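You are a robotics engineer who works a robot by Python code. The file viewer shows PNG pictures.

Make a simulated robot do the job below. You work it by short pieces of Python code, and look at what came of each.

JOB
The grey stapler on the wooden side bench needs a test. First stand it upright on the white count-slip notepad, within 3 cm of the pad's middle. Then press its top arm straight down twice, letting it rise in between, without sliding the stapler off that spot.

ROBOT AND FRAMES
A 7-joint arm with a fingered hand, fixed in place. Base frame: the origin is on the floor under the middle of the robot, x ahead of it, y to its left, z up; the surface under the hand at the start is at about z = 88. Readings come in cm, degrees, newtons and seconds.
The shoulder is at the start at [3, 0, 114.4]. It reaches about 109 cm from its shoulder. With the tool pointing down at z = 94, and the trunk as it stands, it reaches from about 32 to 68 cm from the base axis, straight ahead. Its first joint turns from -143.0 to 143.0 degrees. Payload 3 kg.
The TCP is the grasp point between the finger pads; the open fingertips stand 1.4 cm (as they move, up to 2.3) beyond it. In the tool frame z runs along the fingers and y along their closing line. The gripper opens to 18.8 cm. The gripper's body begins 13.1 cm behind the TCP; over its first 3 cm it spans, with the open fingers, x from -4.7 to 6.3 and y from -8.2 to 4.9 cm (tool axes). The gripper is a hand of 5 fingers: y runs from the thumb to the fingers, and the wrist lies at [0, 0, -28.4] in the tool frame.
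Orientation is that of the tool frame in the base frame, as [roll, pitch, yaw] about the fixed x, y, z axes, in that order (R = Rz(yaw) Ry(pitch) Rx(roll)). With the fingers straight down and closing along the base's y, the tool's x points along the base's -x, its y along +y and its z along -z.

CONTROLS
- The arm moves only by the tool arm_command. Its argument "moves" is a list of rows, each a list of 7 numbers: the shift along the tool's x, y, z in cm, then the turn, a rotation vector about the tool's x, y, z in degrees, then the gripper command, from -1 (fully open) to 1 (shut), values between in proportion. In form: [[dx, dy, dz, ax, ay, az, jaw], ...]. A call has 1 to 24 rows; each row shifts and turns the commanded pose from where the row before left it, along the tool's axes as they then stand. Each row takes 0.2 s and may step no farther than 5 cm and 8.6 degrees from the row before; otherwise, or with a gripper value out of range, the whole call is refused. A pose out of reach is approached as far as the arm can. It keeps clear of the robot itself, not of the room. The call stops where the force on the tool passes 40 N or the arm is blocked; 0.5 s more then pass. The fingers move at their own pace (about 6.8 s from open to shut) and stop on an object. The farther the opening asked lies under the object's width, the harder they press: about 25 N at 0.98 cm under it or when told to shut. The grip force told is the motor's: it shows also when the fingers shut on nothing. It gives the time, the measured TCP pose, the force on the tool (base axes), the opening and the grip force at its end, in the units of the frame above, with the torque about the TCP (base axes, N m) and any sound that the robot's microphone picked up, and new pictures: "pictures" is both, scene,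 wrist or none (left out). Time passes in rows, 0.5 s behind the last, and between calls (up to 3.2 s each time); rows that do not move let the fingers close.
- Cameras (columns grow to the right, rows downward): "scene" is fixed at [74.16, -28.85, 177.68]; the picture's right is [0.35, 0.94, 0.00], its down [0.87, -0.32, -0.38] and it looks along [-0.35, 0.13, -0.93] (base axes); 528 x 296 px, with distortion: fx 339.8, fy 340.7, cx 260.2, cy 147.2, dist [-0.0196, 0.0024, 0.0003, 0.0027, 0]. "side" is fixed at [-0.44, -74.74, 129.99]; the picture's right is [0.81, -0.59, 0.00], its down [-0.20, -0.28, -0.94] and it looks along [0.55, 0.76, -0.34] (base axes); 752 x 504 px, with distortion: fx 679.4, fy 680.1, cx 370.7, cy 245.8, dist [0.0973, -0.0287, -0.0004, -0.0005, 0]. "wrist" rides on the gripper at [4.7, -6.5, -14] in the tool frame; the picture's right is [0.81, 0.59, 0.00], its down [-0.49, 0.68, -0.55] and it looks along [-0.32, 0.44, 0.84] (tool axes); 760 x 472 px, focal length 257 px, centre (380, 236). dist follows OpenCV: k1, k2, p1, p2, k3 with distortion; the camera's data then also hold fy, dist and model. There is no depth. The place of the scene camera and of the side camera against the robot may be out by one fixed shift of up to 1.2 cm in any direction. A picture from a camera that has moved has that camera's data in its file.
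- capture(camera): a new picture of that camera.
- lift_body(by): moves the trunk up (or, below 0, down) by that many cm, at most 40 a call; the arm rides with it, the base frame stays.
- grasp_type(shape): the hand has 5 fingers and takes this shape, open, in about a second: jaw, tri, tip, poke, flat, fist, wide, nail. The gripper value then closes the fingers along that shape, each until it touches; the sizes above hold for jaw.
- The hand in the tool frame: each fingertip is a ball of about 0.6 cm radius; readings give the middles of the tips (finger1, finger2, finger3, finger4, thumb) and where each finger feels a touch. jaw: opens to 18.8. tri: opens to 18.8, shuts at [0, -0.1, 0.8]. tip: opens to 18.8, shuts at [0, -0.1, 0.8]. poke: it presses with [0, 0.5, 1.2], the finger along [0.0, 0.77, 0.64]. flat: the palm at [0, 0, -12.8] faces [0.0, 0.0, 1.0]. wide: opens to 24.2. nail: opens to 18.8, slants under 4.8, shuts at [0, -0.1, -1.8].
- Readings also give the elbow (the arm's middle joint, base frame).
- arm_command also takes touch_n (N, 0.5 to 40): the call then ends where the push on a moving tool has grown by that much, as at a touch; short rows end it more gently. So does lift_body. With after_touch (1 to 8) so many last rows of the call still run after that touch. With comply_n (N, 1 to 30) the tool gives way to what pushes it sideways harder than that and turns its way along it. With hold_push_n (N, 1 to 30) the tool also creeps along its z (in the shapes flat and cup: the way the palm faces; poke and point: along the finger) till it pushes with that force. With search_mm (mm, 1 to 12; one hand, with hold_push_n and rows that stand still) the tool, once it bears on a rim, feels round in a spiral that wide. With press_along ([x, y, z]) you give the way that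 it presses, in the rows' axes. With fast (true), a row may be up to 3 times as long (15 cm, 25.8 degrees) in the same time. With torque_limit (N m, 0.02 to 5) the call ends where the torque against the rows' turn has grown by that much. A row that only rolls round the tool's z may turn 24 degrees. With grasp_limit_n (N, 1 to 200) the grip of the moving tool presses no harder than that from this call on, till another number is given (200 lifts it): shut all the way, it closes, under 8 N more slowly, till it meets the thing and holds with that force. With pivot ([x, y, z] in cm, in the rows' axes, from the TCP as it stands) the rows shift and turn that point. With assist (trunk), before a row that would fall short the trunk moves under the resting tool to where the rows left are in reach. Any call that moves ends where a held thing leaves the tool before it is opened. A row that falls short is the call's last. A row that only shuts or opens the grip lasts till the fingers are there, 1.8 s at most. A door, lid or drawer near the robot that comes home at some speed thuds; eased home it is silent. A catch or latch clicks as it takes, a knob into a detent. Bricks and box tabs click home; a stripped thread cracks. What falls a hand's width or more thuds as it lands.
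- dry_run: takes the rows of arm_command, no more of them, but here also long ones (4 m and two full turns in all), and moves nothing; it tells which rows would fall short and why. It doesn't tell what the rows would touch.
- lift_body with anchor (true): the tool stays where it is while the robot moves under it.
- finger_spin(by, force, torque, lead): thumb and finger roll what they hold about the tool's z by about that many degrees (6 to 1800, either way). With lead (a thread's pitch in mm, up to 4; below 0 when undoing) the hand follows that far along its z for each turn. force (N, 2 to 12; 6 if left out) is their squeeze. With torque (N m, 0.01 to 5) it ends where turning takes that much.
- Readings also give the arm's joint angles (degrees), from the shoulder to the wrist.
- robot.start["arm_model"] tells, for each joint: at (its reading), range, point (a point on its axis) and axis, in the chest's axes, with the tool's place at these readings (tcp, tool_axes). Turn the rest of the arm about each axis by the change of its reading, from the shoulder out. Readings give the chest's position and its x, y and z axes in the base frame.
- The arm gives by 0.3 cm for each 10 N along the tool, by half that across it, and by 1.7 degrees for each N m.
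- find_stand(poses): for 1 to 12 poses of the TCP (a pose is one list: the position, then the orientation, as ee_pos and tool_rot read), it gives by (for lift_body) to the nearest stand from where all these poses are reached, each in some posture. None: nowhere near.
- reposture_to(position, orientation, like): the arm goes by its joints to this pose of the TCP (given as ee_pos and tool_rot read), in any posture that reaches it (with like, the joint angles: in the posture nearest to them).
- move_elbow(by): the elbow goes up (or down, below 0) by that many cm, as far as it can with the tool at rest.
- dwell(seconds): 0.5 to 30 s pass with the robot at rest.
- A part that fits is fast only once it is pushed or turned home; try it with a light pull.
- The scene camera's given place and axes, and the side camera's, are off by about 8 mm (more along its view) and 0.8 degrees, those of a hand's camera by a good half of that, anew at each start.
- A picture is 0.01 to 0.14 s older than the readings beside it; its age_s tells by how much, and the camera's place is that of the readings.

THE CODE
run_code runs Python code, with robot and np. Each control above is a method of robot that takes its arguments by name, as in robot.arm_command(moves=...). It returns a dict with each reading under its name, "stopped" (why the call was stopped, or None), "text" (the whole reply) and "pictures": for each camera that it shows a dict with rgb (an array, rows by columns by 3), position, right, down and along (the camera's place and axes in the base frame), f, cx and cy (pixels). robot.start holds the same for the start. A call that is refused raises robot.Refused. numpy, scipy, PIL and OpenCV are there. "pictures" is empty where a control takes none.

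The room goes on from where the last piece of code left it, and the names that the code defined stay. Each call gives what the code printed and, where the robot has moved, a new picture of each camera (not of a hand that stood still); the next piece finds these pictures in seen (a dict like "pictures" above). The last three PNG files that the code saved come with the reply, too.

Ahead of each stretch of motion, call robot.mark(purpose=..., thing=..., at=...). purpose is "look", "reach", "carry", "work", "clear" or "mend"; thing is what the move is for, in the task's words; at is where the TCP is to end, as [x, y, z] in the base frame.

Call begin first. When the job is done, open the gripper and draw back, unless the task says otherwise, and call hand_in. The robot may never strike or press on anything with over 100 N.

Request:
begin()

```text
The code runs in /workdir/runs/start0.
time_s: 0.0
ee_pos: [29.48, -34.13, 113.58]
tool_rot: [-179.9, -0.1, 179.9]
ft_force: [-0.2, -0.3, 0.1]
torque: [0.0, 0.01, -0.02]
grip_width: 18.81
finger_force: 0.1
shape: jaw
fingertips: [[9.49, -3.1, 0.8], [5.84, 8.09, 0.76], [-5.86, 8.08, 0.83], [-9.47, -3.1, 0.85], [0.01, -9.97, 0.77]]
joint angles: [41.8, 7.8, 10.7, 22.5, -21.3, 22.2, -131.8]
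elbow: [16.81, -22.62, 156.51]
trunk travel left (down, up): [-25.3, 23.7]
chest position: [0.07, -0.04, 123.09]
chest axes: [[1.0, 0.0, 0.0], [0.0, 1.0, 0.0], [0.0, 0.0, 1.0]]
at 0 s; pictures: scene, wrist, side
```

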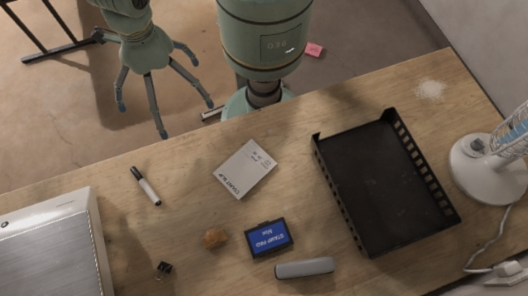

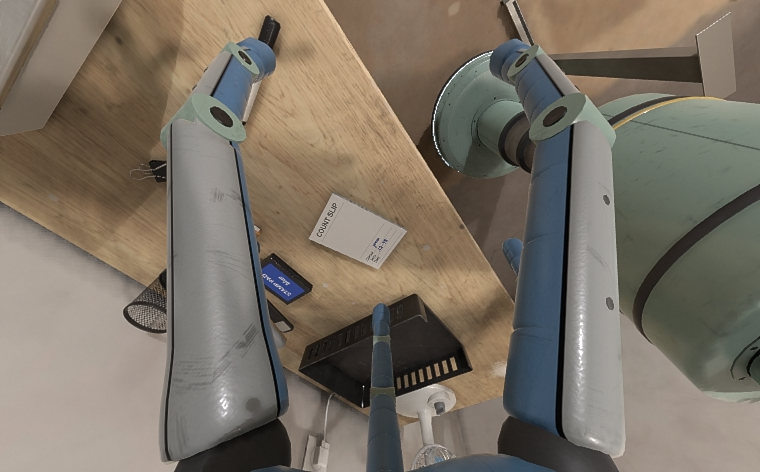

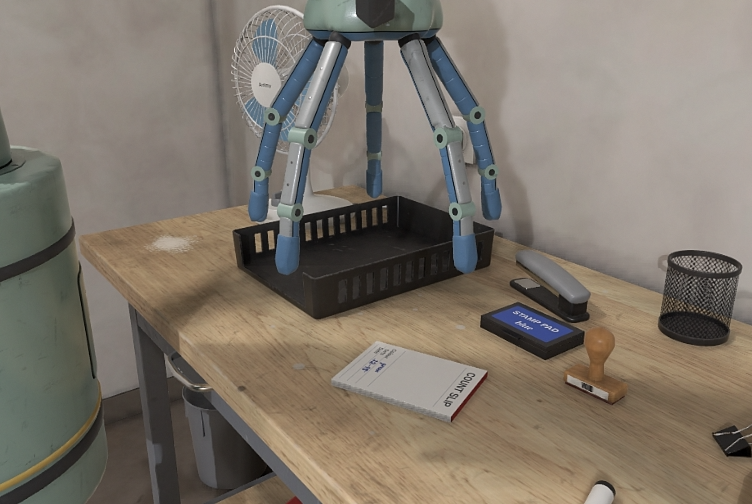

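```python
import cv2, json
from PIL import Image
S=robot.start
print({k:(v if k not in('pictures','text') else None) for k,v in S.items()})
for n,p in S['pictures'].items():
    print(n,{k:v for k,v in p.items() if k!='rgb'})
def crop(p,box,s,name):
    im=Image.fromarray(p['rgb'] if isinstance(p,dict) else p).crop(box)
    im=im.resize((im.width*s,im.height*s),Image.BICUBIC); im.save(name)
crop(S['pictures']['side'],(460,220,660,420),5,'a.png')
crop(S['pictures']['scene'],(190,120,370,296),6,'b.png')
crop(S['pictures']['wrist'],(220,170,440,370),5,'c.png')
```

```text
{'stopped': None, 'text': None, 'time_s': 0.0, 'ee_pos': [29.48, -34.13, 113.58], 'tool_rot': [-179.9, -0.1, 179.9], 'ft_force': [-0.2, -0.3, 0.1], 'torque': [0.0, 0.01, -0.02], 'grip_width': 18.81, 'finger_force': 0.1, 'shape': 'jaw', 'fingertips': [[9.49, -3.1, 0.8], [5.84, 8.09, 0.76], [-5.86, 8.08, 0.83], [-9.47, -3.1, 0.85], [0.01, -9.97, 0.77]], 'joint angles': [41.8, 7.8, 10.7, 22.5, -21.3, 22.2, -131.8], 'elbow': [16.81, -22.62, 156.51], 'trunk travel left (down, up)': [-25.3, 23.7], 'chest position': [0.07, -0.04, 123.09], 'chest axes': [[1.0, 0.0, 0.0], [0.0, 1.0, 0.0], [0.0, 0.0, 1.0]], 'pictures': None, 'arm_model': {'at': [41.81, 7.81, 10.67, 22.51, -21.34, 22.18, -131.79], 'range': [[-141.0, 141.0], [-24.0, 37.0], [-36.0, 36.0], [-17.0, 37.0], [-164.0, 164.0], [-39.0, 39.0], [-172.0, 172.0]], 'point': [[3.0, 0.0, -8.5], [4.83, -1.64, 11.84], [7.64, -5.66, 22.87], [16.6, -22.59, 33.62], [20.75, -26.29, 31.21], [29.47, -34.08, 19.02], [29.47, -34.08, 13.02]], 'axis': [[0.0, 0.0, -1.0], [2.0, 2.2361, 0.0], [1.3679, -1.2235, -0.795], [2.9151, 2.3914, 1.3356], [0.6839, -0.6113, -0.3982], [1.9994, 2.2366, 0.0003], [-0.0001, 0.0002, -1.0]], 'slides': [False, False, False, False, False, False, False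], 'tcp': [29.46, -34.08, -9.37], 'tool_axes': [[-1.0, 0.0002, 0.0001], [0.0002, 1.0, 0.0002], [-0.0001, 0.0002, -1.0]]}}
scene {'position': array([ 74.16, -28.85, 177.68]), 'right': array([0.3462, 0.9381, 0.    ]), 'down': array([ 0.8689, -0.3207, -0.377 ]), 'along': array([-0.3536,  0.1305, -0.9262]), 'f': 339.8, 'cx': 260.2, 'cy': 147.2, 'fy': 340.7, 'dist': array([-0.0196,  0.0024,  0.0003,  0.0027,  0.    ]), 'model': 'radial', 'age_s': 0.037}
wrist {'position': array([ 24.81, -40.67, 127.47]), 'right': array([-8.094e-01,  5.872e-01, -4.000e-04]), 'down': array([0.4917, 0.6781, 0.5463]), 'along': array([ 0.3211,  0.442 , -0.8376]), 'f': 257.0, 'cx': 380.0, 'cy': 236.0, 'age_s': 0.043}
side {'position': array([ -0.44, -74.74, 129.99]), 'right': array([ 0.8102, -0.5861,  0.    ]), 'down': array([-0.1991, -0.2752, -0.9405]), 'along': array([ 0.5512,  0.7621, -0.3397]), 'f': 679.4, 'cx': 370.7, 'cy': 245.8, 'fy': 680.1, 'dist': array([ 0.0973, -0.0287, -0.0004, -0.0005,  0.    ]), 'model': 'radial', 'age_s': 0.02}
at 0 s; pictures: a.png, b.png, c.png
```

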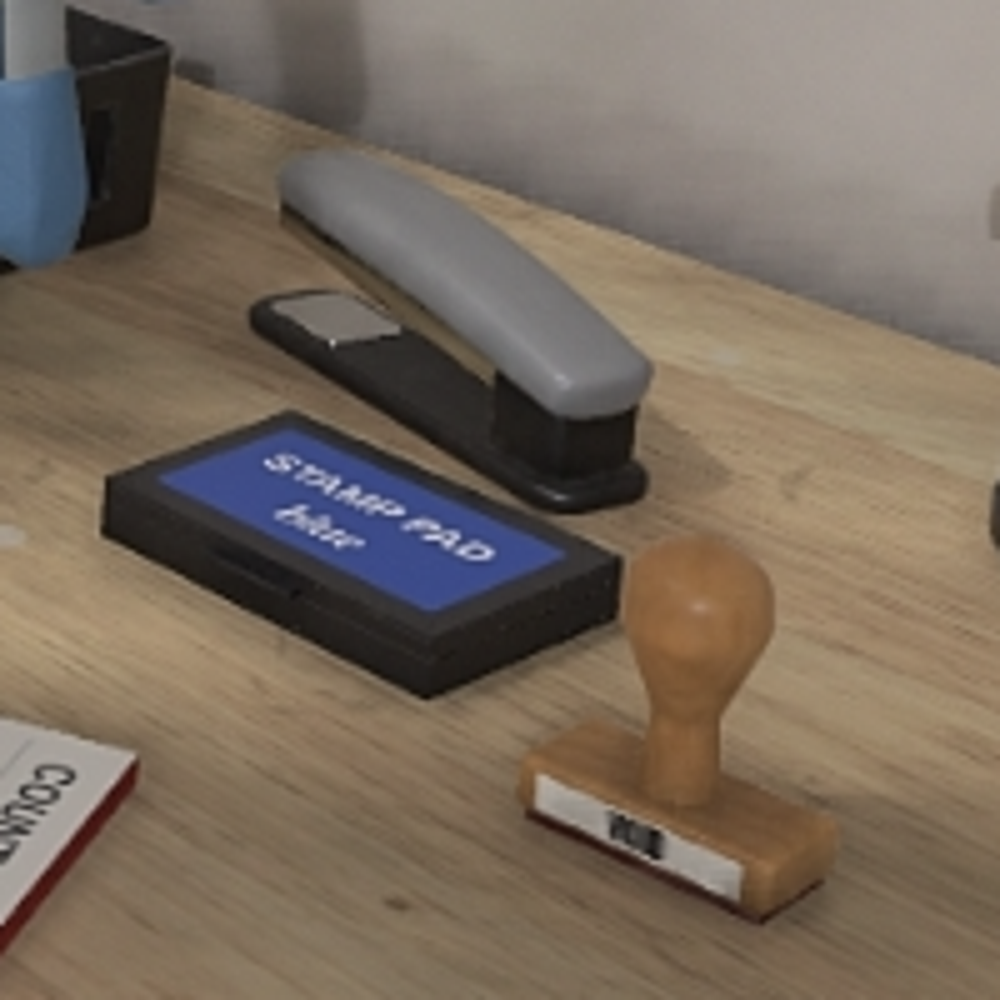

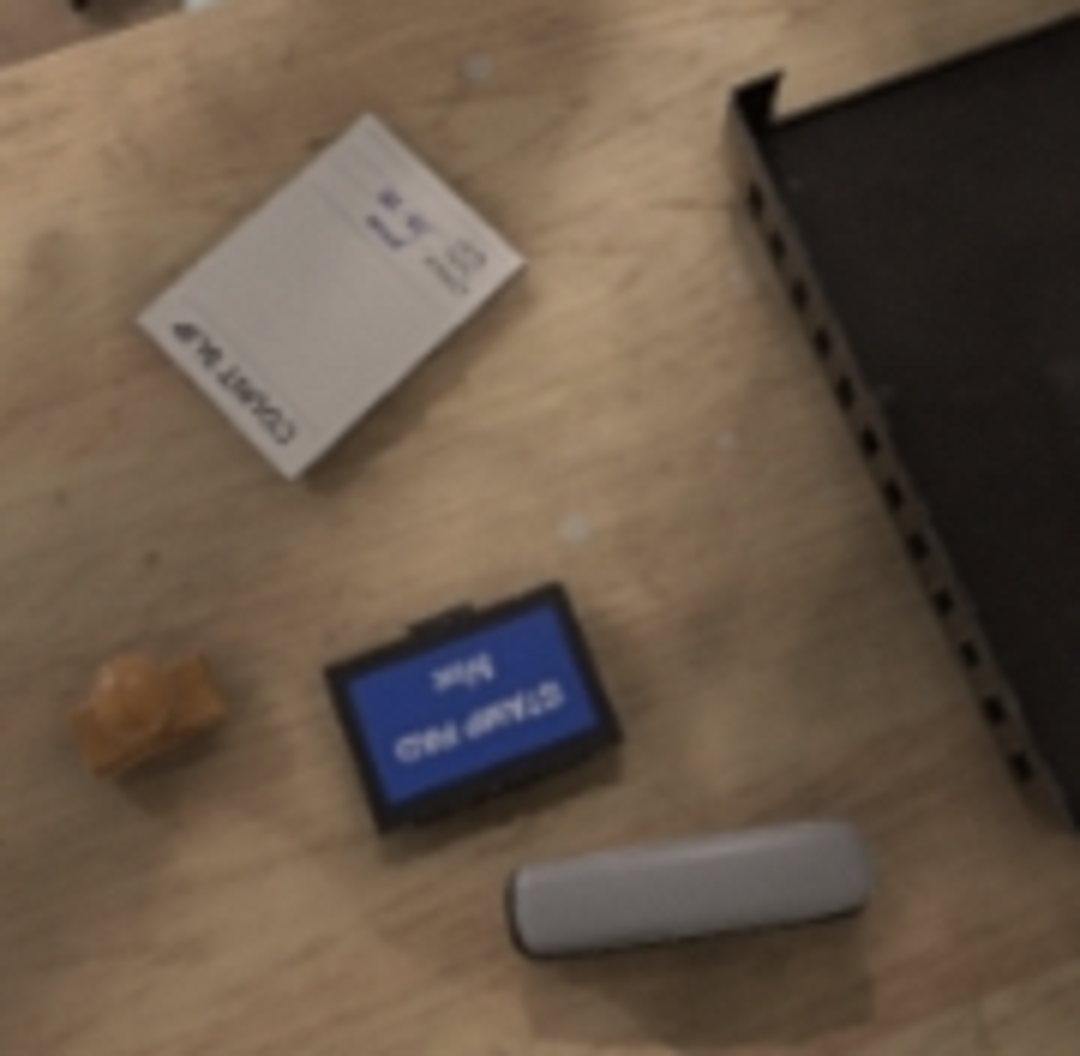

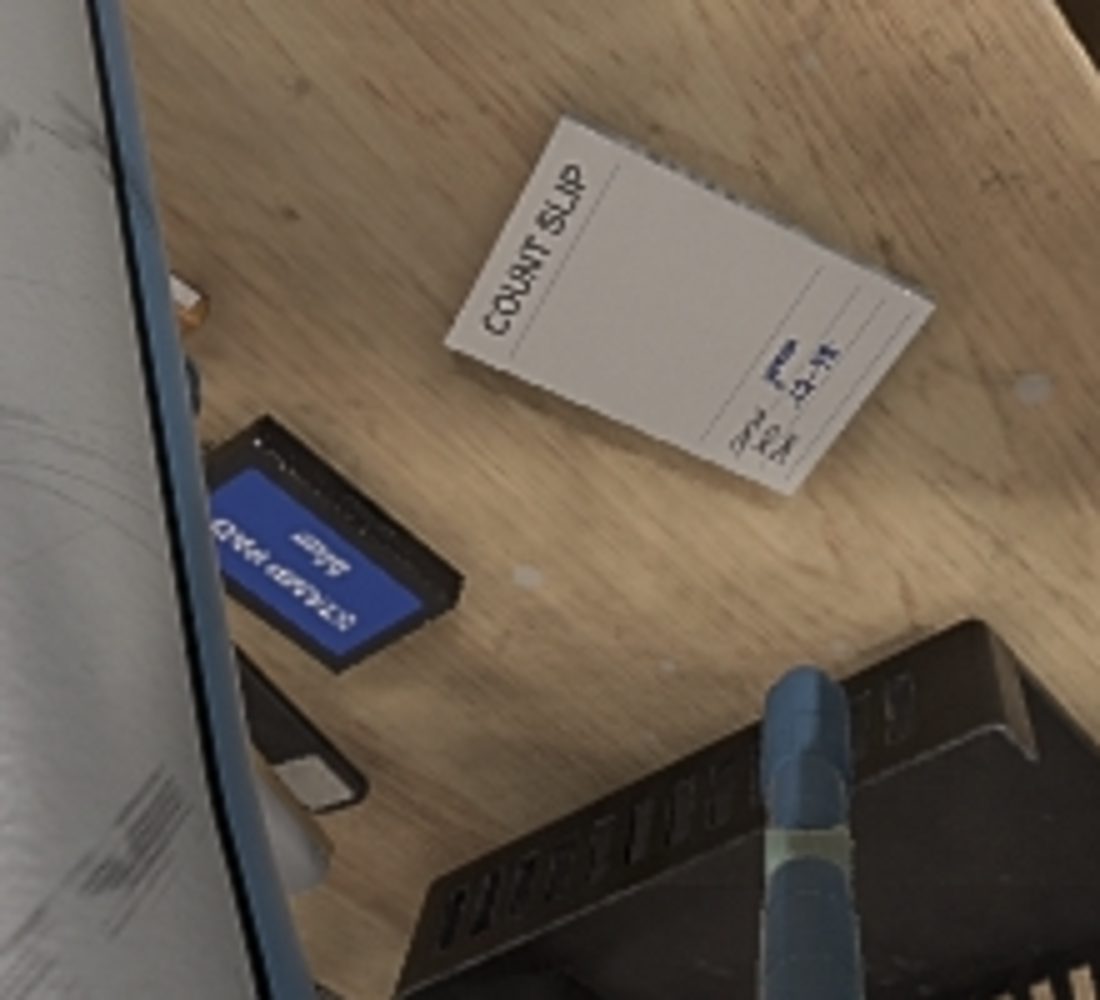

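```python
from scipy.spatial.transform import Rotation as Rot
from scipy.optimize import least_squares
def Kd(p):
    K=np.array([[p['f'],0,p['cx']],[0,p.get('fy',p['f']),p['cy']],[0,0,1.]])
    return K,np.array(p.get('dist',np.zeros(5)),float)
def Rc(p): 
    M=np.array([p['right'],p['down'],p['along']],float)
    u,s,vt=np.linalg.svd(M); return u@vt
def ray(p,uv):
    K,d=Kd(p)
    x=cv2.undistortPoints(np.array([[uv]],float),K,d)[0,0]
    v=Rc(p).T@np.array([x[0],x[1],1.]); return np.array(p['position'],float),v/np.linalg.norm(v)
def onz(p,uv,z):
    o,v=ray(p,uv); return o+v*(z-o[2])/v[2]
def proj(p,X):
    K,d=Kd(p); X=np.atleast_2d(np.array(X,float))
    Y=(X-p['position'])@Rc(p).T
    return cv2.projectPoints(Y,np.zeros(3),np.zeros(3),K,d)[0][:,0]
def tri(obs):
    A=np.zeros((3,3));b=np.zeros(3);rs=[]
    for p,uv in obs:
        o,v=ray(p,uv);M=np.eye(3)-np.outer(v,v);A+=M;b+=M@o;rs.append((o,M))
    X=np.linalg.solve(A,b); return X,[round(float(np.linalg.norm(M@(X-o))),2) for o,M in rs]
np.set_printoptions(precision=2,suppress=True)
P0=S['pictures']; sc,wr,sd=P0['scene'],P0['wrist'],P0['side']
crop(sd,(320,310,520,440),6,'a.png')
f=lambda box,s:(lambda u,v:(box[0]+(u+.5)/s-.5,box[1]+(v+.5)/s-.5))
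fs=f((190,120),6); fw=f((220,170),5); fd=f((460,220),5)
for n,a,b in [('A',(137,320),(565,116)),('B',(291,480),(444,343)),('C',(526,262),(791,494)),('D',(368,114),(936,306)),('spot',(575,528),(527,576)),('spot2',(477,67),(1032,387)),('knot',(153,557),(290,213))]:
    print(n,tri([(sc,fs(*a)),(wr,fw(*b))]))
print(tri([(sc,fs(153,557)),(sd,fd(397,904))]))
for a in [(510,915),(870,868)]:
    print(onz(sc,fs(*a),93))
for a in [(250,330),(560,515),(648,497)]:
    print(onz(sd,fd(*a),88))
crop(sd,(220,0,520,300),4,'b.png')
crop(sc,(90,20,240,160),7,'c.png')
```

```text
A (array([ 41.94, -31.16,  86.52]), [0.17, 0.17])
B (array([ 51.73, -26.9 ,  86.81]), [0.11, 0.11])
C (array([ 45.58, -13.05,  86.62]), [0.14, 0.14])
D (array([ 35.8 , -17.43,  86.76]), [0.25, 0.25])
spot (array([ 58.06, -15.56,  85.97]), [0.07, 0.07])
spot2 (array([ 34.96, -11.47,  85.93]), [0.19, 0.19])
knot (array([ 52.74, -33.93,  86.01]), [0.05, 0.05])
(array([ 52.97, -33.36,  88.44]), [0.6, 0.6])
[ 72.58 -24.7   93.  ]
[ 75.86 -10.77  93.  ]
[74.55 -8.04 88.  ]
[ 71.88 -21.95  88.  ]
[ 74.77 -22.62  88.  ]
at 0 s; pictures: a.png, b.png, c.png
```

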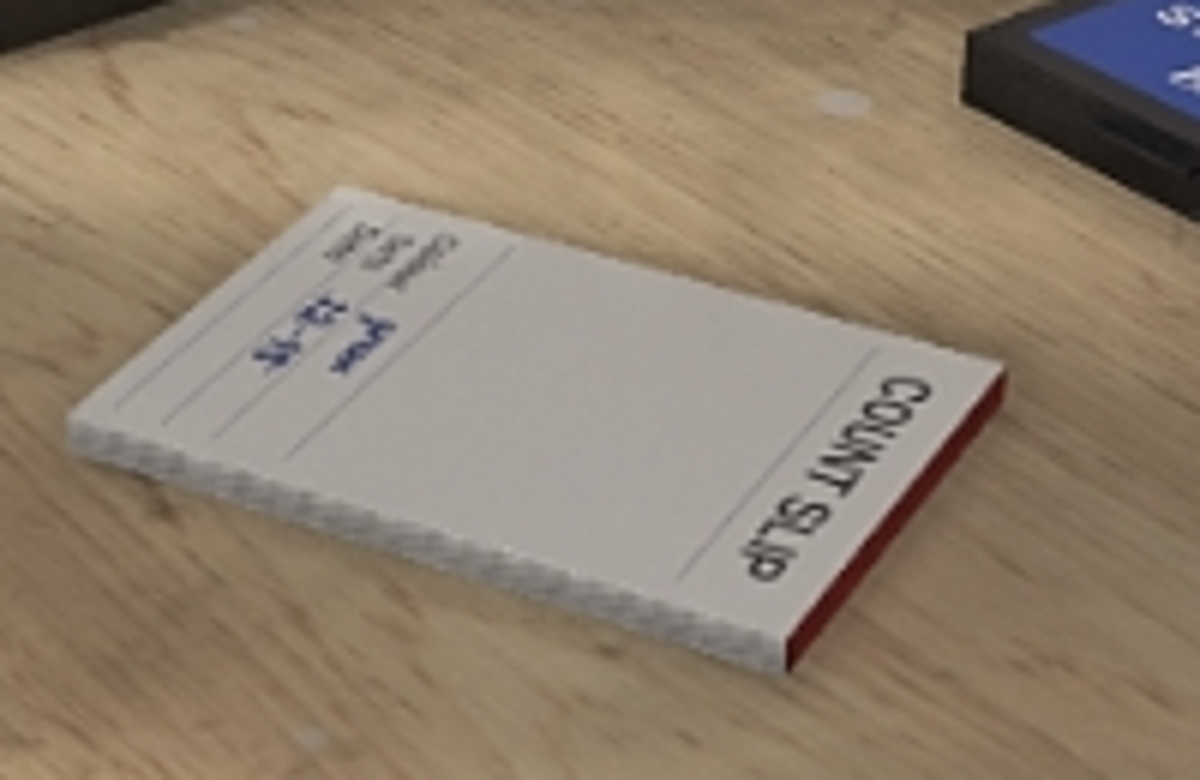

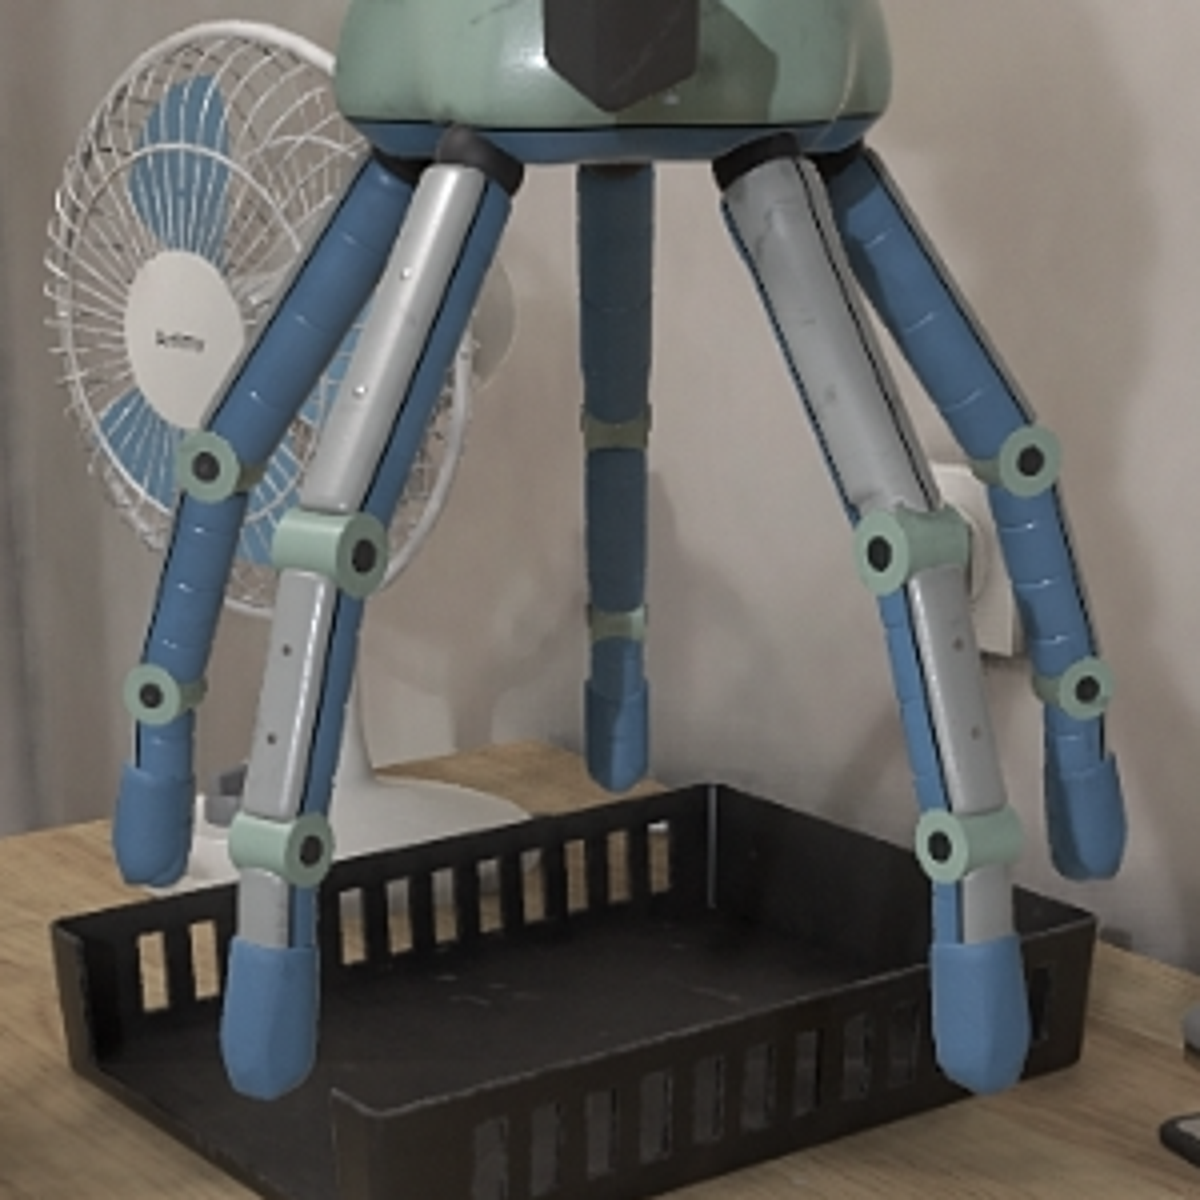

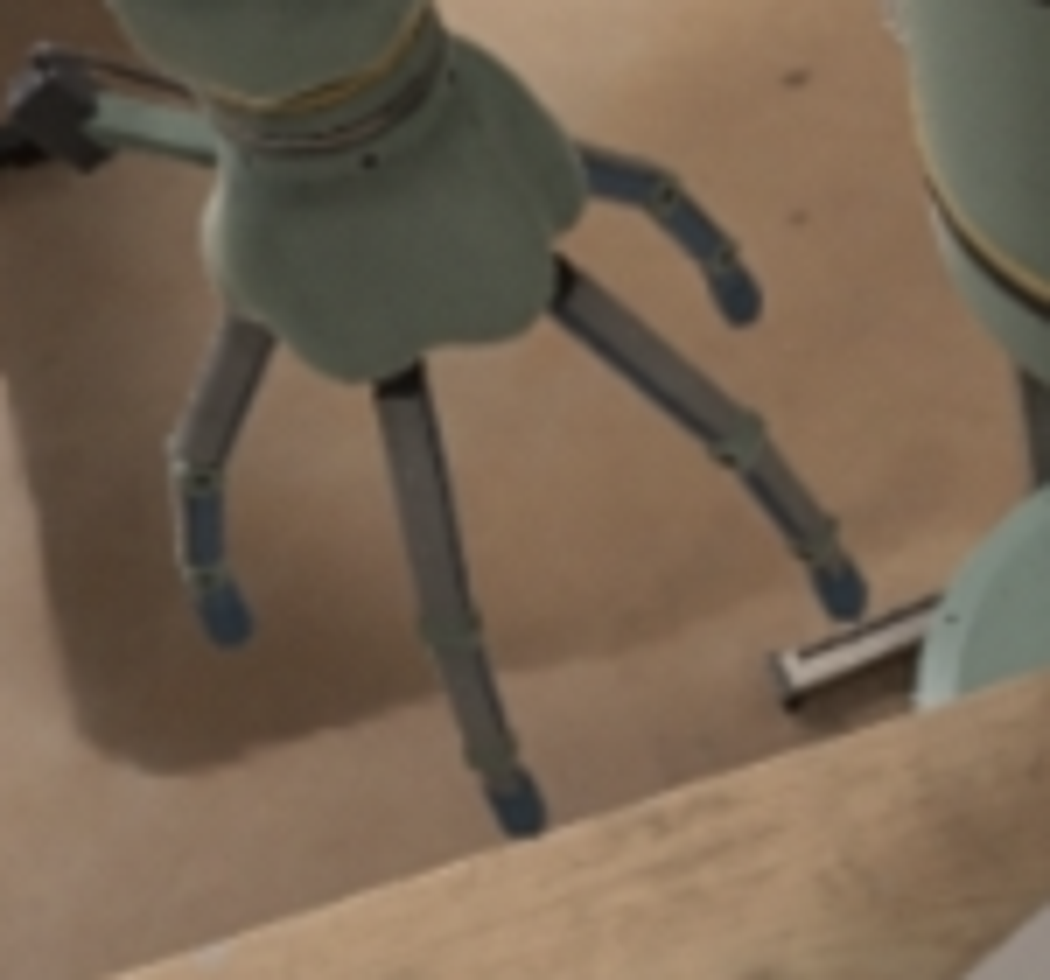

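```python
def pose(r): return np.array(r['ee_pos'],float),Rot.from_euler('xyz',r['tool_rot'],degrees=True).as_matrix()
p0,R0=pose(S); tips=p0+np.array(S['fingertips'])@R0.T
fa=f((320,310),6); fb=f((220,0),4); fc=f((90,20),7)
print(proj(sd,tips),proj(sc,tips),proj(wr,tips))
known=[('side',tips[0],fb(270,1062)),('side',tips[1],fb(155,860)),('side',tips[2],fb(616,766)),('side',tips[3],fb(1087,850)),('side',tips[4],fb(980,1057)),
('scene',tips[1],fc(742,306)),('scene',tips[2],fc(845,601)),('scene',tips[3],fc(522,817)),('scene',tips[4],fc(229,627))]
for k in known: print(k[0],np.array(k[2]))
pts={'A':{'scene':fs(137,320),'w0':fw(565,116),'side':fa(787,638)},
'B':{'scene':fs(291,480),'w0':fw(444,343),'side':fa(1005,365)},
'C':{'scene':fs(526,262),'w0':fw(791,494),'side':fa(341,184)},
'D':{'scene':fs(368,114),'w0':fw(936,306),'side':fa(67,417)},
'spot':{'scene':fs(575,528),'w0':fw(527,576),'side':fa(843,103)},
'spot2':{'scene':fs(477,67),'w0':fw(1032,387),'side':(299,366)},
'knot':{'scene':fs(153,557),'w0':fw(290,213),'side':fd(397,904)},
'bl1':{'scene':fs(550,600),'w0':fw(423,604),'side':fd(158,479)},
'bl2':{'scene':fs(600,726),'w0':fw(337,654),'side':fd(290,429)},
'bl3':{'scene':fs(347,682),'w0':fw(254,465),'side':fd(429,612)},
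'bl4':{'scene':fs(392,806),'side':fd(569,554)},
}
def adj(p,x):
    q=dict(p); R=Rot.from_rotvec(np.radians(x[3:])).as_matrix()
    q['position']=np.array(p['position'])+x[:3]
    for k in('right','down','along'): q[k]=R@np.array(p[k])
    return q
def adjw(p,x):
    M=Rc(p).T
    return adj(p,np.r_[M@x[:3],M@x[3:]])
W={'w0':wr}
def cams(x):
    c={'scene':adj(sc,x[:6]),'side':adj(sd,x[6:12])}
    for k,p in W.items(): c[k]=adjw(p,x[12:18])
    return c
def bundle():
    names=list(pts)
    c=cams(np.zeros(18))
    X0=np.concatenate([tri([(c[k],uv) for k,uv in pts[n].items()])[0] for n in names])
    def res(x):
        c=cams(x); r=list(x[:18]/np.array([.8]*3+[.5]*3+[.8]*3+[.5]*3+[.3]*3+[.3]*3))
        for k,X,uv in known: r+=list((proj(c[k],X)[0]-uv)/(2. if k!='scene' else .8))
        XX=dict(zip(names,x[18:].reshape(-1,3)))
        for n in names:
            for k,uv in pts[n].items(): r+=list((proj(c[k],XX[n])[0]-uv)/.5)
        for g in (['A','B','C','D'],['spot','spot2','knot'],['bl1','bl2','bl3','bl4']):
            z=np.array([XX[n][2] for n in g]); r+=list((z-z.mean())/.03)
        return np.array(r)
    s=least_squares(res,np.r_[np.zeros(18),X0])
    print(s.cost,s.x[:18].reshape(3,6))
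    XX=dict(zip(names,s.x[18:].reshape(-1,3)))
    for n in names: print(n,XX[n])
    return s.x[:18],XX
cx,XX=bundle(); C=cams(cx)
print(np.mean([XX[n] for n in 'ABCD'],0))
```

```text
[[289.61 272.21]
 [261.33 220.93]
 [375.81 199.28]
 [491.28 222.52]
 [464.06 272.03]] [[145.33  60.79]
 [196.09  59.  ]
 [210.8  100.8 ]
 [165.22 130.97]
 [124.16 103.61]] [[504.52  67.43]
 [513.43 254.91]
 [380.59 317.47]
 [248.41 252.91]
 [258.92  67.08]]
side [287.12 265.12]
side [258.38 214.62]
side [373.62 191.12]
side [491.38 212.12]
side [464.62 263.88]
scene [195.57  63.29]
scene [210.29 105.43]
scene [164.14 136.29]
scene [122.29 109.14]
12.035004316639698 [[-0.77  0.42 -0.66 -0.09  0.46 -0.21]
 [ 0.13  0.35 -0.46 -0.09  0.45 -0.34]
 [ 0.01  0.5  -0.12 -0.46  0.16 -0.05]]
A [ 41.47 -30.83  88.9 ]
B [ 50.96 -26.67  88.9 ]
C [ 45.04 -13.3   88.9 ]
D [ 35.51 -17.49  88.89]
spot [ 57.11 -15.71  88.14]
spot2 [ 34.74 -11.73  88.14]
knot [ 51.92 -33.49  88.14]
bl1 [ 60.15 -18.21  89.88]
bl2 [ 65.4  -18.11  89.87]
bl3 [ 60.15 -27.25  89.88]
bl4 [ 65.41 -27.25  89.87]
[ 43.25 -22.07  88.9 ]
at 0 s; pictures: none, as the robot has not moved
```

```python
def avg(cam,n=8):
    ps=[robot.capture(camera=cam)['pictures'][cam] for i in range(n)]
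    q=dict(ps[0]); q['rgb']=np.mean([p['rgb'].astype(float) for p in ps],0).astype(np.uint8); return q
def gam(p,g=.6): return ((p['rgb']/255.)**g*255).astype(np.uint8)
crop(gam(sd),(500,240,600,330),12,'a.png')
crop(gam(sc),(260,240,350,296),12,'b.png')
crop(gam(wr),(255,290,315,360),14,'c.png')
for a in [(510,915),(870,868)]:
    print(onz(C['scene'],fs(*a),93))
for a in [(250,330),(560,515),(648,497)]:
    print(onz(C['side'],fd(*a),88.1))
print('tray',[onz(C['scene'],u,88.1) for u in [(369,257),(313,150)]],onz(C['side'],(490,266),88.1),onz(C['side'],(317,319),88.1))
print('cup',onz(C['side'],(693,334),88.1))
print('edge',onz(C['side'],(600,272),88.1),onz(C['side'],(740,322),88.1))
print('stamp',onz(C['side'],(596,392),88.1),tri([(C['side'],(599,340)),(C['scene'],fs(130,695))]))
```

```text
[ 71.15 -24.44  93.  ]
[ 74.46 -10.64  93.  ]
[ 72.55 -10.13  88.1 ]
[ 69.95 -23.56  88.1 ]
[ 72.71 -24.25  88.1 ]
tray [array([75.98, -0.82, 88.1 ]), array([44.7 , -2.24, 88.1 ])] [75.93 -2.74 88.1 ] [43.11 -2.3  88.1 ]
cup [ 79.68 -34.6   88.1 ]
edge [ 87.86 -14.82  88.1 ] [ 87.76 -36.25  88.1 ]
stamp [ 58.33 -35.95  88.1 ] (array([ 58.28, -35.64,  94.38]), [0.01, 0.01])
at 0 s; pictures: a.png, b.png, c.png
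```

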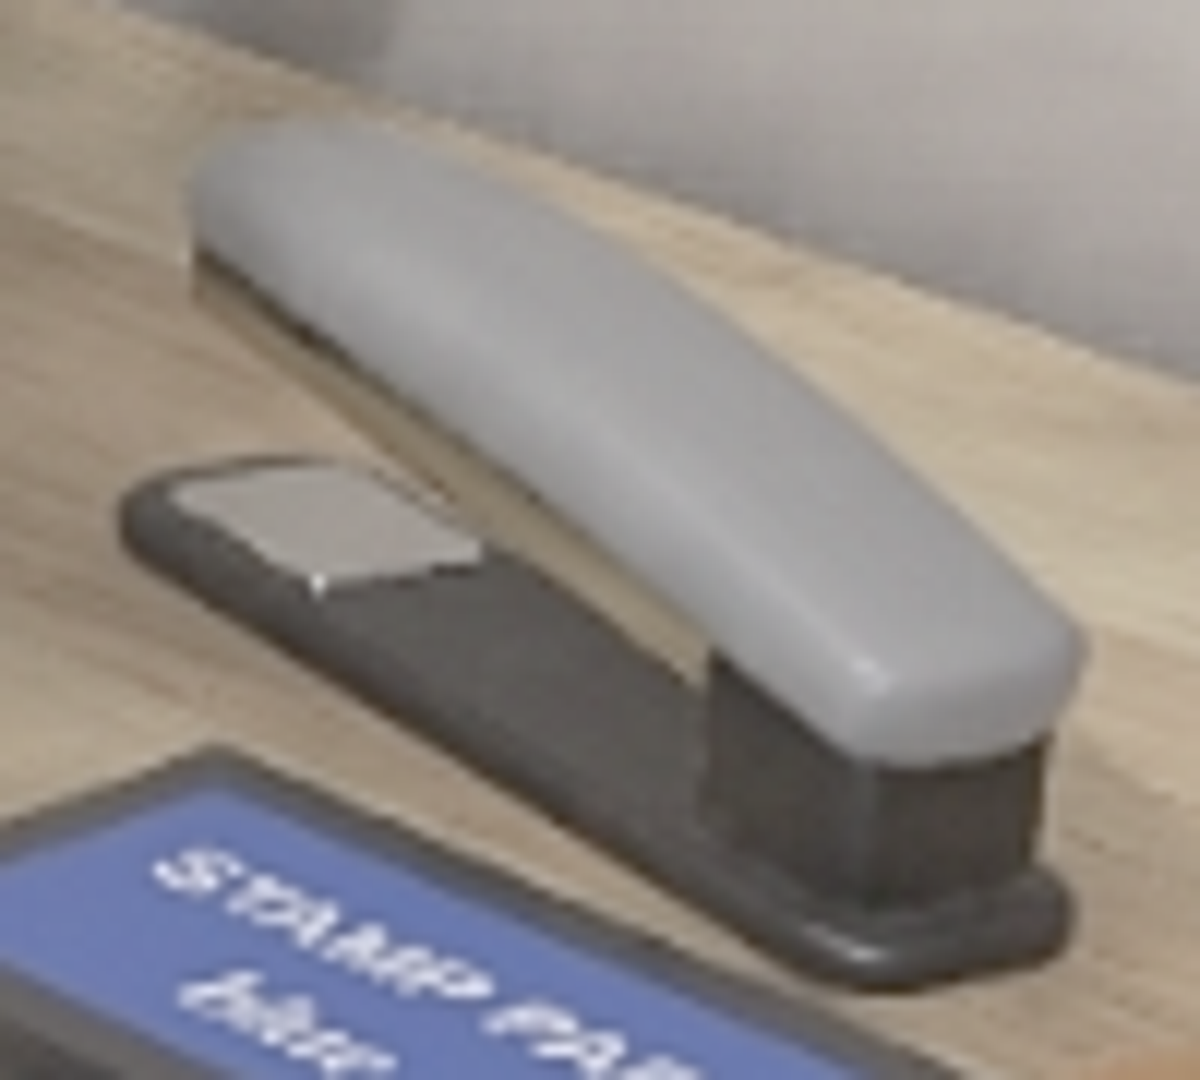

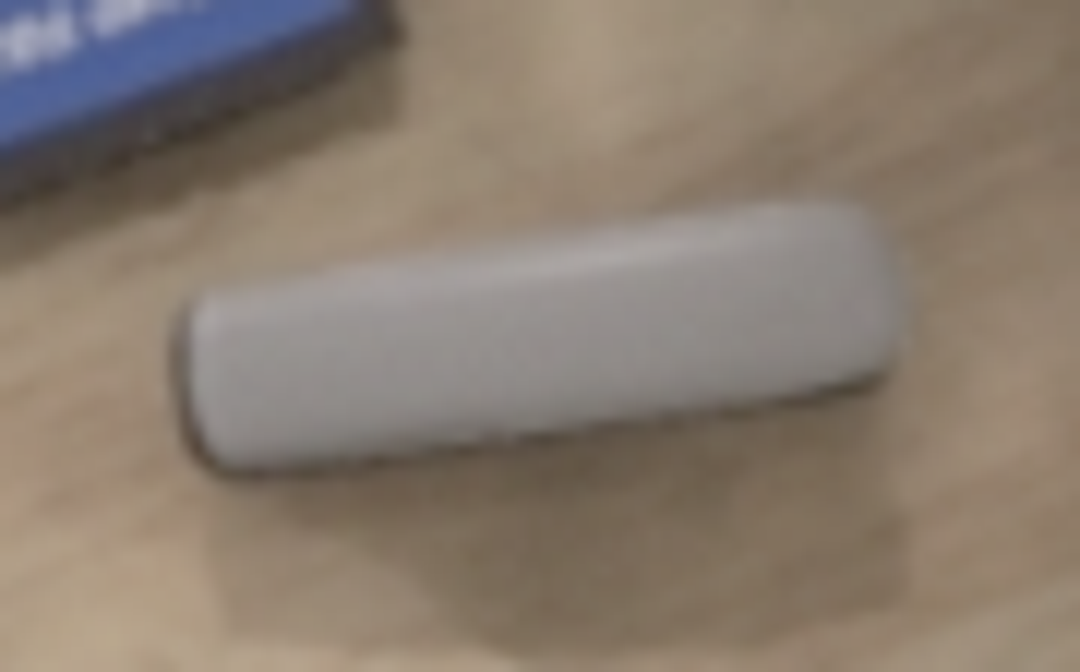

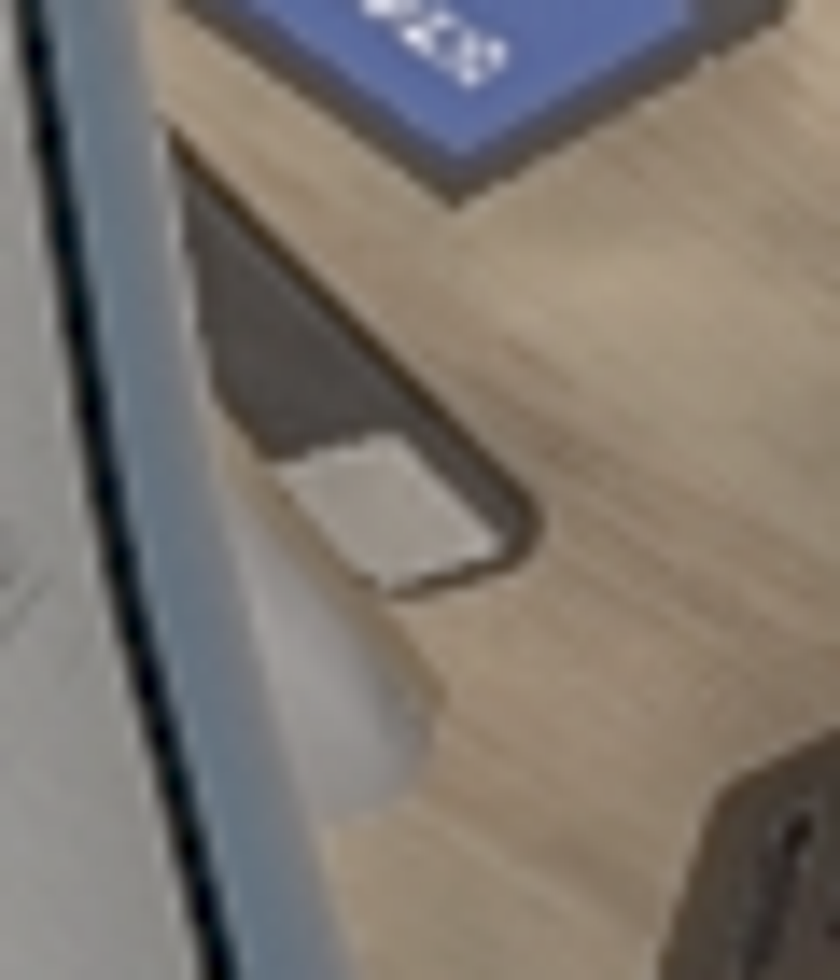

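```python
g1=f((500,240),12); g2=f((260,240),12); g3=f((255,290),14)
for u,z in [((192,380),91.5),((170,380),88.7),((903,295),93),((230,287),91.5),((250,468),91.5),((520,238),92.5),((540,428),92.5),((800,198),93),((820,385),93)]:
    print(u,onz(C['scene'],g2(*u),z))
print('anvil',tri([(C['side'],g1(318,588)),(C['w0'],g3(398,432))]),tri([(C['side'],g1(170,492)),(C['w0'],g3(510,548))]))
sc0=np.array([72.7,-17.6,0]); th=np.radians(77.); a=np.array([np.cos(th),np.sin(th),0]); n=np.array([np.sin(th),-np.cos(th),0])
def onpl(p,uv,off):
    o,v=ray(p,uv); X=o+v*(off-(o-sc0)@n)/(v@n); return round((X-sc0)@a,2),round(X[2],2)
for nm,u,off in [('base bot',(150,568),-1.9),('base bot',(800,965),-1.9),('base top',(500,740),-1.8),('cap low front',(198,240),-1.7),('cap low mid',(500,470),-1.8),('cap low rear',(850,758),-1.7),('block front',(710,650),-1.5),('block front bot',(700,815),-1.5),('block rear',(875,905),-1.5),('mag',(195,295),-1.1),
 ('top',(340,120),.8),('top',(450,150),1),('top',(560,212),1),('top',(700,315),1),('top',(850,435),1.1),('top',(1050,610),1.2),('shoulder',(868,675),-1.3),('shoulder',(380,265),-1.3)]:
    print(nm,onpl(C['side'],g1(*u),off))
def Rdown(ydir_deg,tilt=0,tiltdir=0):
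    t=np.radians(ydir_deg); y=np.array([np.cos(t),np.sin(t),0]); z=np.array([0,0,-1.]); R=np.c_[np.cross(y,z),y,z]
    d=np.radians(tiltdir); ax=np.cross(z,[np.cos(d),np.sin(d),0])
    return Rot.from_rotvec(ax*np.radians(tilt)).as_matrix()@R
eul=lambda R: list(map(float,Rot.from_matrix(R).as_euler('xyz',degrees=True)))
for yd in (-13,167):
    for z in (91,100):
        print(yd,z,robot.find_stand(poses=[[72.5,-18.5,z]+eul(Rdown(yd))]))
```

```text
(192, 380) [ 71.01 -24.09  91.5 ]
(170, 380) [ 70.78 -24.36  88.7 ]
(903, 295) [ 74.45 -10.58  93.  ]
(230, 287) [ 69.65 -22.74  91.5 ]
(250, 468) [ 72.92 -23.62  91.5 ]
(520, 238) [ 70.84 -17.1   92.5 ]
(540, 428) [ 74.22 -18.12  92.5 ]
(800, 198) [ 72.09 -11.7   93.  ]
(820, 385) [ 75.39 -12.8   93.  ]
anvil (array([ 72.25, -13.5 ,  88.86]), [0.05, 0.05]) (array([ 73.18, -10.21,  88.75]), [0.09, 0.09])
base bot (np.float64(6.51), np.float64(88.2))
base bot (np.float64(-5.99), np.float64(88.4))
base top (np.float64(-0.4), np.float64(88.75))
cap low front (np.float64(6.28), np.float64(92.66))
cap low mid (np.float64(0.02), np.float64(92.03))
cap low rear (np.float64(-6.23), np.float64(91.0))
block front (np.float64(-3.54), np.float64(91.15))
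block front bot (np.float64(-3.63), np.float64(89.14))
block rear (np.float64(-6.63), np.float64(89.35))
mag (np.float64(7.09), np.float64(91.54))
top (np.float64(6.99), np.float64(93.61))
top (np.float64(5.05), np.float64(93.85))
top (np.float64(2.88), np.float64(93.8))
top (np.float64(0.2), np.float64(93.46))
top (np.float64(-2.44), np.float64(92.93))
top (np.float64(-5.83), np.float64(92.1))
shoulder (np.float64(-5.91), np.float64(91.8))
shoulder (np.float64(3.21), np.float64(93.37))
-13 91 {'stopped': None, 'text': 'by: None', 'by': None, 'pictures': {}}
-13 100 {'stopped': None, 'text': 'by: None', 'by': None, 'pictures': {}}
167 91 {'stopped': None, 'text': 'by: None', 'by': None, 'pictures': {}}
167 100 {'stopped': None, 'text': 'by: None', 'by': None, 'pictures': {}}
at 0 s; pictures: scene, wrist, side
```

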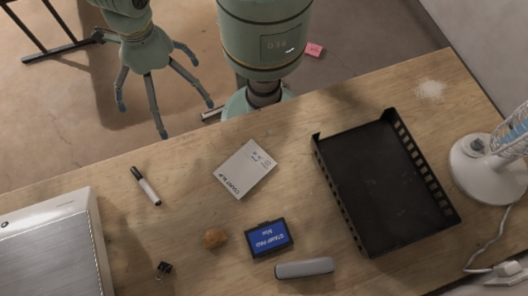

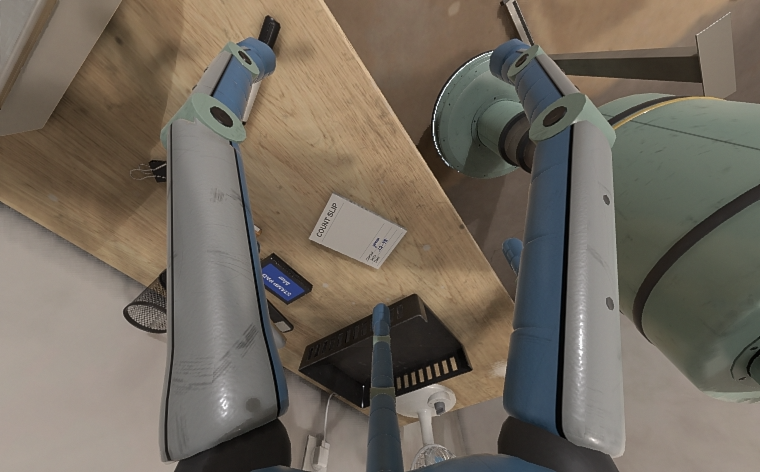

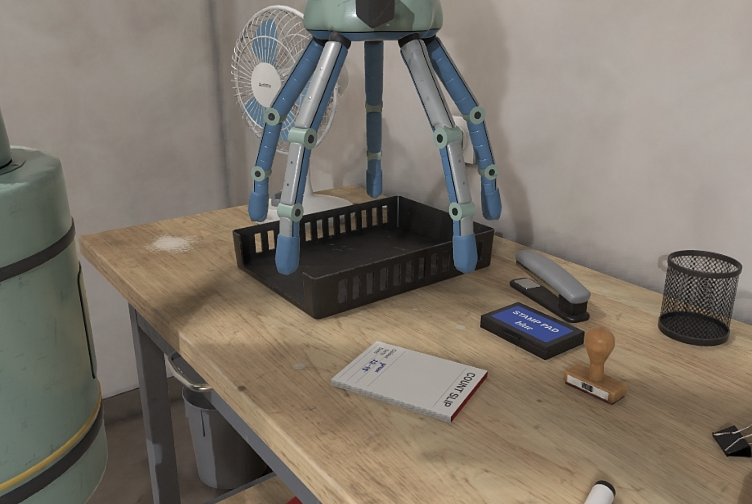

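```python
for yd in (-13,167):
  for tilt in (3,6,9,12,15,20,25):
    print(yd,tilt,[robot.find_stand(poses=[[72.5,-18.8,z]+eul(Rdown(yd,tilt,-13))])['by'] for z in (91,100)], robot.find_stand(poses=[[43.3,-22,92]+eul(Rdown(yd+37,tilt,24))])['by'])
```

```text
-13 3 [None, None] 0.0
-13 6 [None, None] 0.0
-13 9 [None, None] 0.0
-13 12 [0.0, 0.0] 0.0
-13 15 [0.0, 10.0] 0.0
-13 20 [0.0, 0.0] 0.0
-13 25 [0.0, 0.0] 0.0
167 3 [None, None] 0.0
167 6 [None, None] 0.0
167 9 [None, None] 0.0
167 12 [None, None] 0.0
167 15 [0.0, 10.0] 0.0
167 20 [0.0, 0.0] 0.0
167 25 [0.0, 0.0] 0.0
at 0 s; pictures: scene, wrist, side
```

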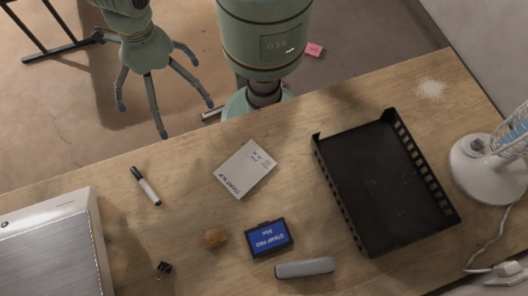

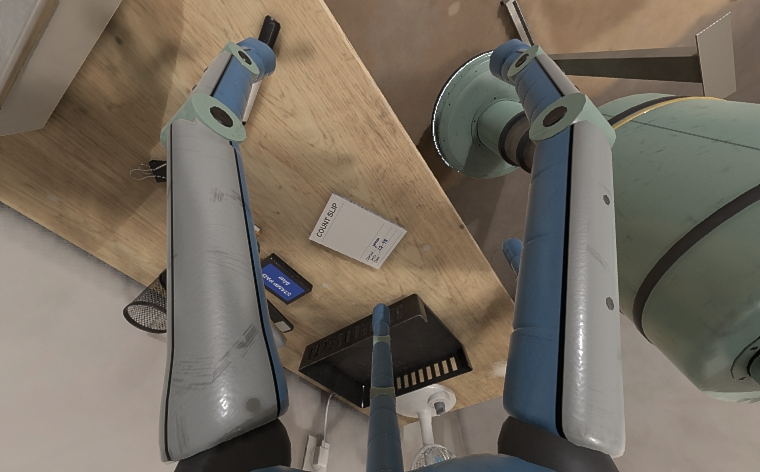

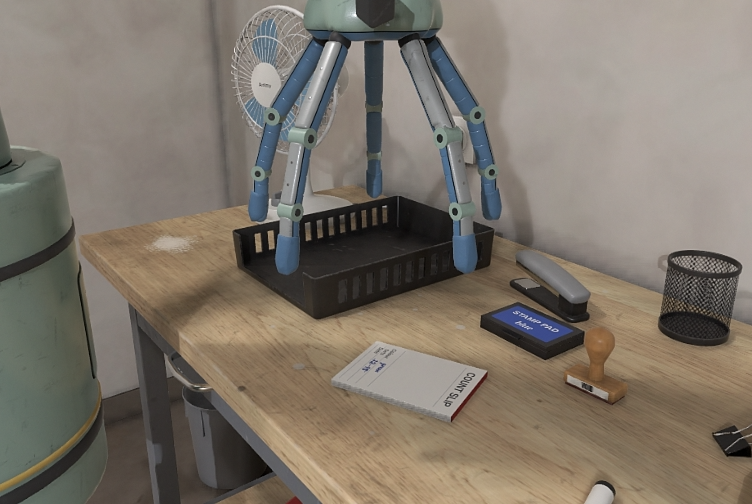

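```python
from scipy.spatial.transform import Slerp
def rows_from(p,R,path):
    rows=[]
    for q,Q,g in path:
        q=np.array(q,float)
        rows.append(list(map(float,np.r_[R.T@(q-p),Rot.from_matrix(R.T@Q).as_rotvec(degrees=True),g]))); p,R=q,Q
    return rows
def slerp(R,Q,t): return R@Rot.from_rotvec(Rot.from_matrix(R.T@Q).as_rotvec()*t).as_matrix()
def Rg(tilt,slope=8,yd=-13.5):
    nn=np.array([np.cos(np.radians(yd)),np.sin(np.radians(yd)),0])
    return Rot.from_rotvec(nn*np.radians(slope)).as_matrix()@Rdown(yd,tilt,yd)
print(Rg(15))
AM=S['arm_model']
def fk(q,ch=np.array([0,0,123.0])):
    p=np.array(AM['tcp'],float);R=np.array(AM['tool_axes']).T
    for i in range(6,-1,-1):
        M=Rot.from_rotvec(np.array(AM['axis'][i])*np.radians(q[i]-AM['at'][i])).as_matrix();o=np.array(AM['point'][i])
        p=o+M@(p-o);R=M@R
    return p+ch,R
from scipy.optimize import minimize
for dz in (0,-5,-10,-15,-20):
    def wp(q):
        p,R=fk(q); return p-28.4*R[:,2]+[0,0,dz]
    s=minimize(lambda q:-np.hypot(*(wp(q)[:2]-[3,0])),[15,25,0,-5,0,20,0],bounds=AM['range'],constraints={'type':'eq','fun':lambda q:wp(q)[2]-120})
    print(dz,-s.fun,s.x)
Rz=lambda d:Rot.from_euler('z',d,degrees=True).as_matrix()
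for tilt in (11,12,13,14,15,16):
    G=np.array([72.4,-18.8,93.]);Q=Rg(tilt)
    path=[(G-8*Q[:,2],Q,0),(G,Q,0),(G+[0,0,7],Q,0),([43.3,-23,100],Rz(35)@Q,0),([43.3,-23,93.8],Rz(35)@Q,0)]
    print(tilt,robot.dry_run(moves=rows_from(p0,R0,path))['text'])
```

```text
[[ 0.23  0.93  0.28]
 [ 0.96 -0.26  0.07]
 [ 0.14  0.26 -0.96]]
0 55.70686599434452 [15.   27.88  2.23  1.29 -0.18 20.02  0.01]
-5 56.85336641183041 [15.   26.1   2.24  1.29 -0.18 20.02  0.01]
-10 57.523995986779234 [15.   24.35  2.25  1.29 -0.18 20.02  0.01]
-15 57.73608203617784 [15.   22.62  2.25  1.29 -0.19 20.02  0.01]
-20 57.49492926401149 [15.   20.88  2.25  1.29 -0.18 20.02  0.01]
11 would fall short: row 2, 3 (row 2: the arm can't take that pose from this posture; short by 2.0 cm and 0.0 degrees; another posture of the arm reaches the last pose; with assist the robot looks for a place from which the rows are in reach)
fingertips at the last pose, as now bent (base frame): [[37.1, -15.0, 93.8], [48.7, -14.6, 95.4], [53.0, -25.4, 93.8], [44.0, -32.5, 91.1], [34.2, -26.1, 91.1]]
12 every row is in reach
fingertips at the last pose, as now bent (base frame): [[37.1, -15.0, 93.7], [48.7, -14.6, 95.6], [53.0, -25.5, 93.9], [44.0, -32.5, 91.1], [34.2, -26.1, 91.0]]
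13 every row is in reach
fingertips at the last pose, as now bent (base frame): [[37.1, -15.0, 93.7], [48.7, -14.6, 95.7], [53.0, -25.5, 94.0], [44.1, -32.5, 91.0], [34.3, -26.0, 90.8]]
14 every row is in reach
fingertips at the last pose, as now bent (base frame): [[37.1, -15.0, 93.6], [48.7, -14.7, 95.8], [53.0, -25.5, 94.2], [44.1, -32.5, 91.0], [34.3, -26.0, 90.6]]
15 every row is in reach
fingertips at the last pose, as now bent (base frame): [[37.2, -15.0, 93.6], [48.7, -14.7, 96.0], [53.0, -25.5, 94.3], [44.1, -32.5, 90.9], [34.3, -25.9, 90.5]]
16 every row is in reach
fingertips at the last pose, as now bent (base frame): [[37.2, -14.9, 93.5], [48.7, -14.7, 96.1], [53.0, -25.6, 94.5], [44.1, -32.4, 90.9], [34.4, -25.9, 90.3]]
at 0 s; pictures: scene, wrist, side
```

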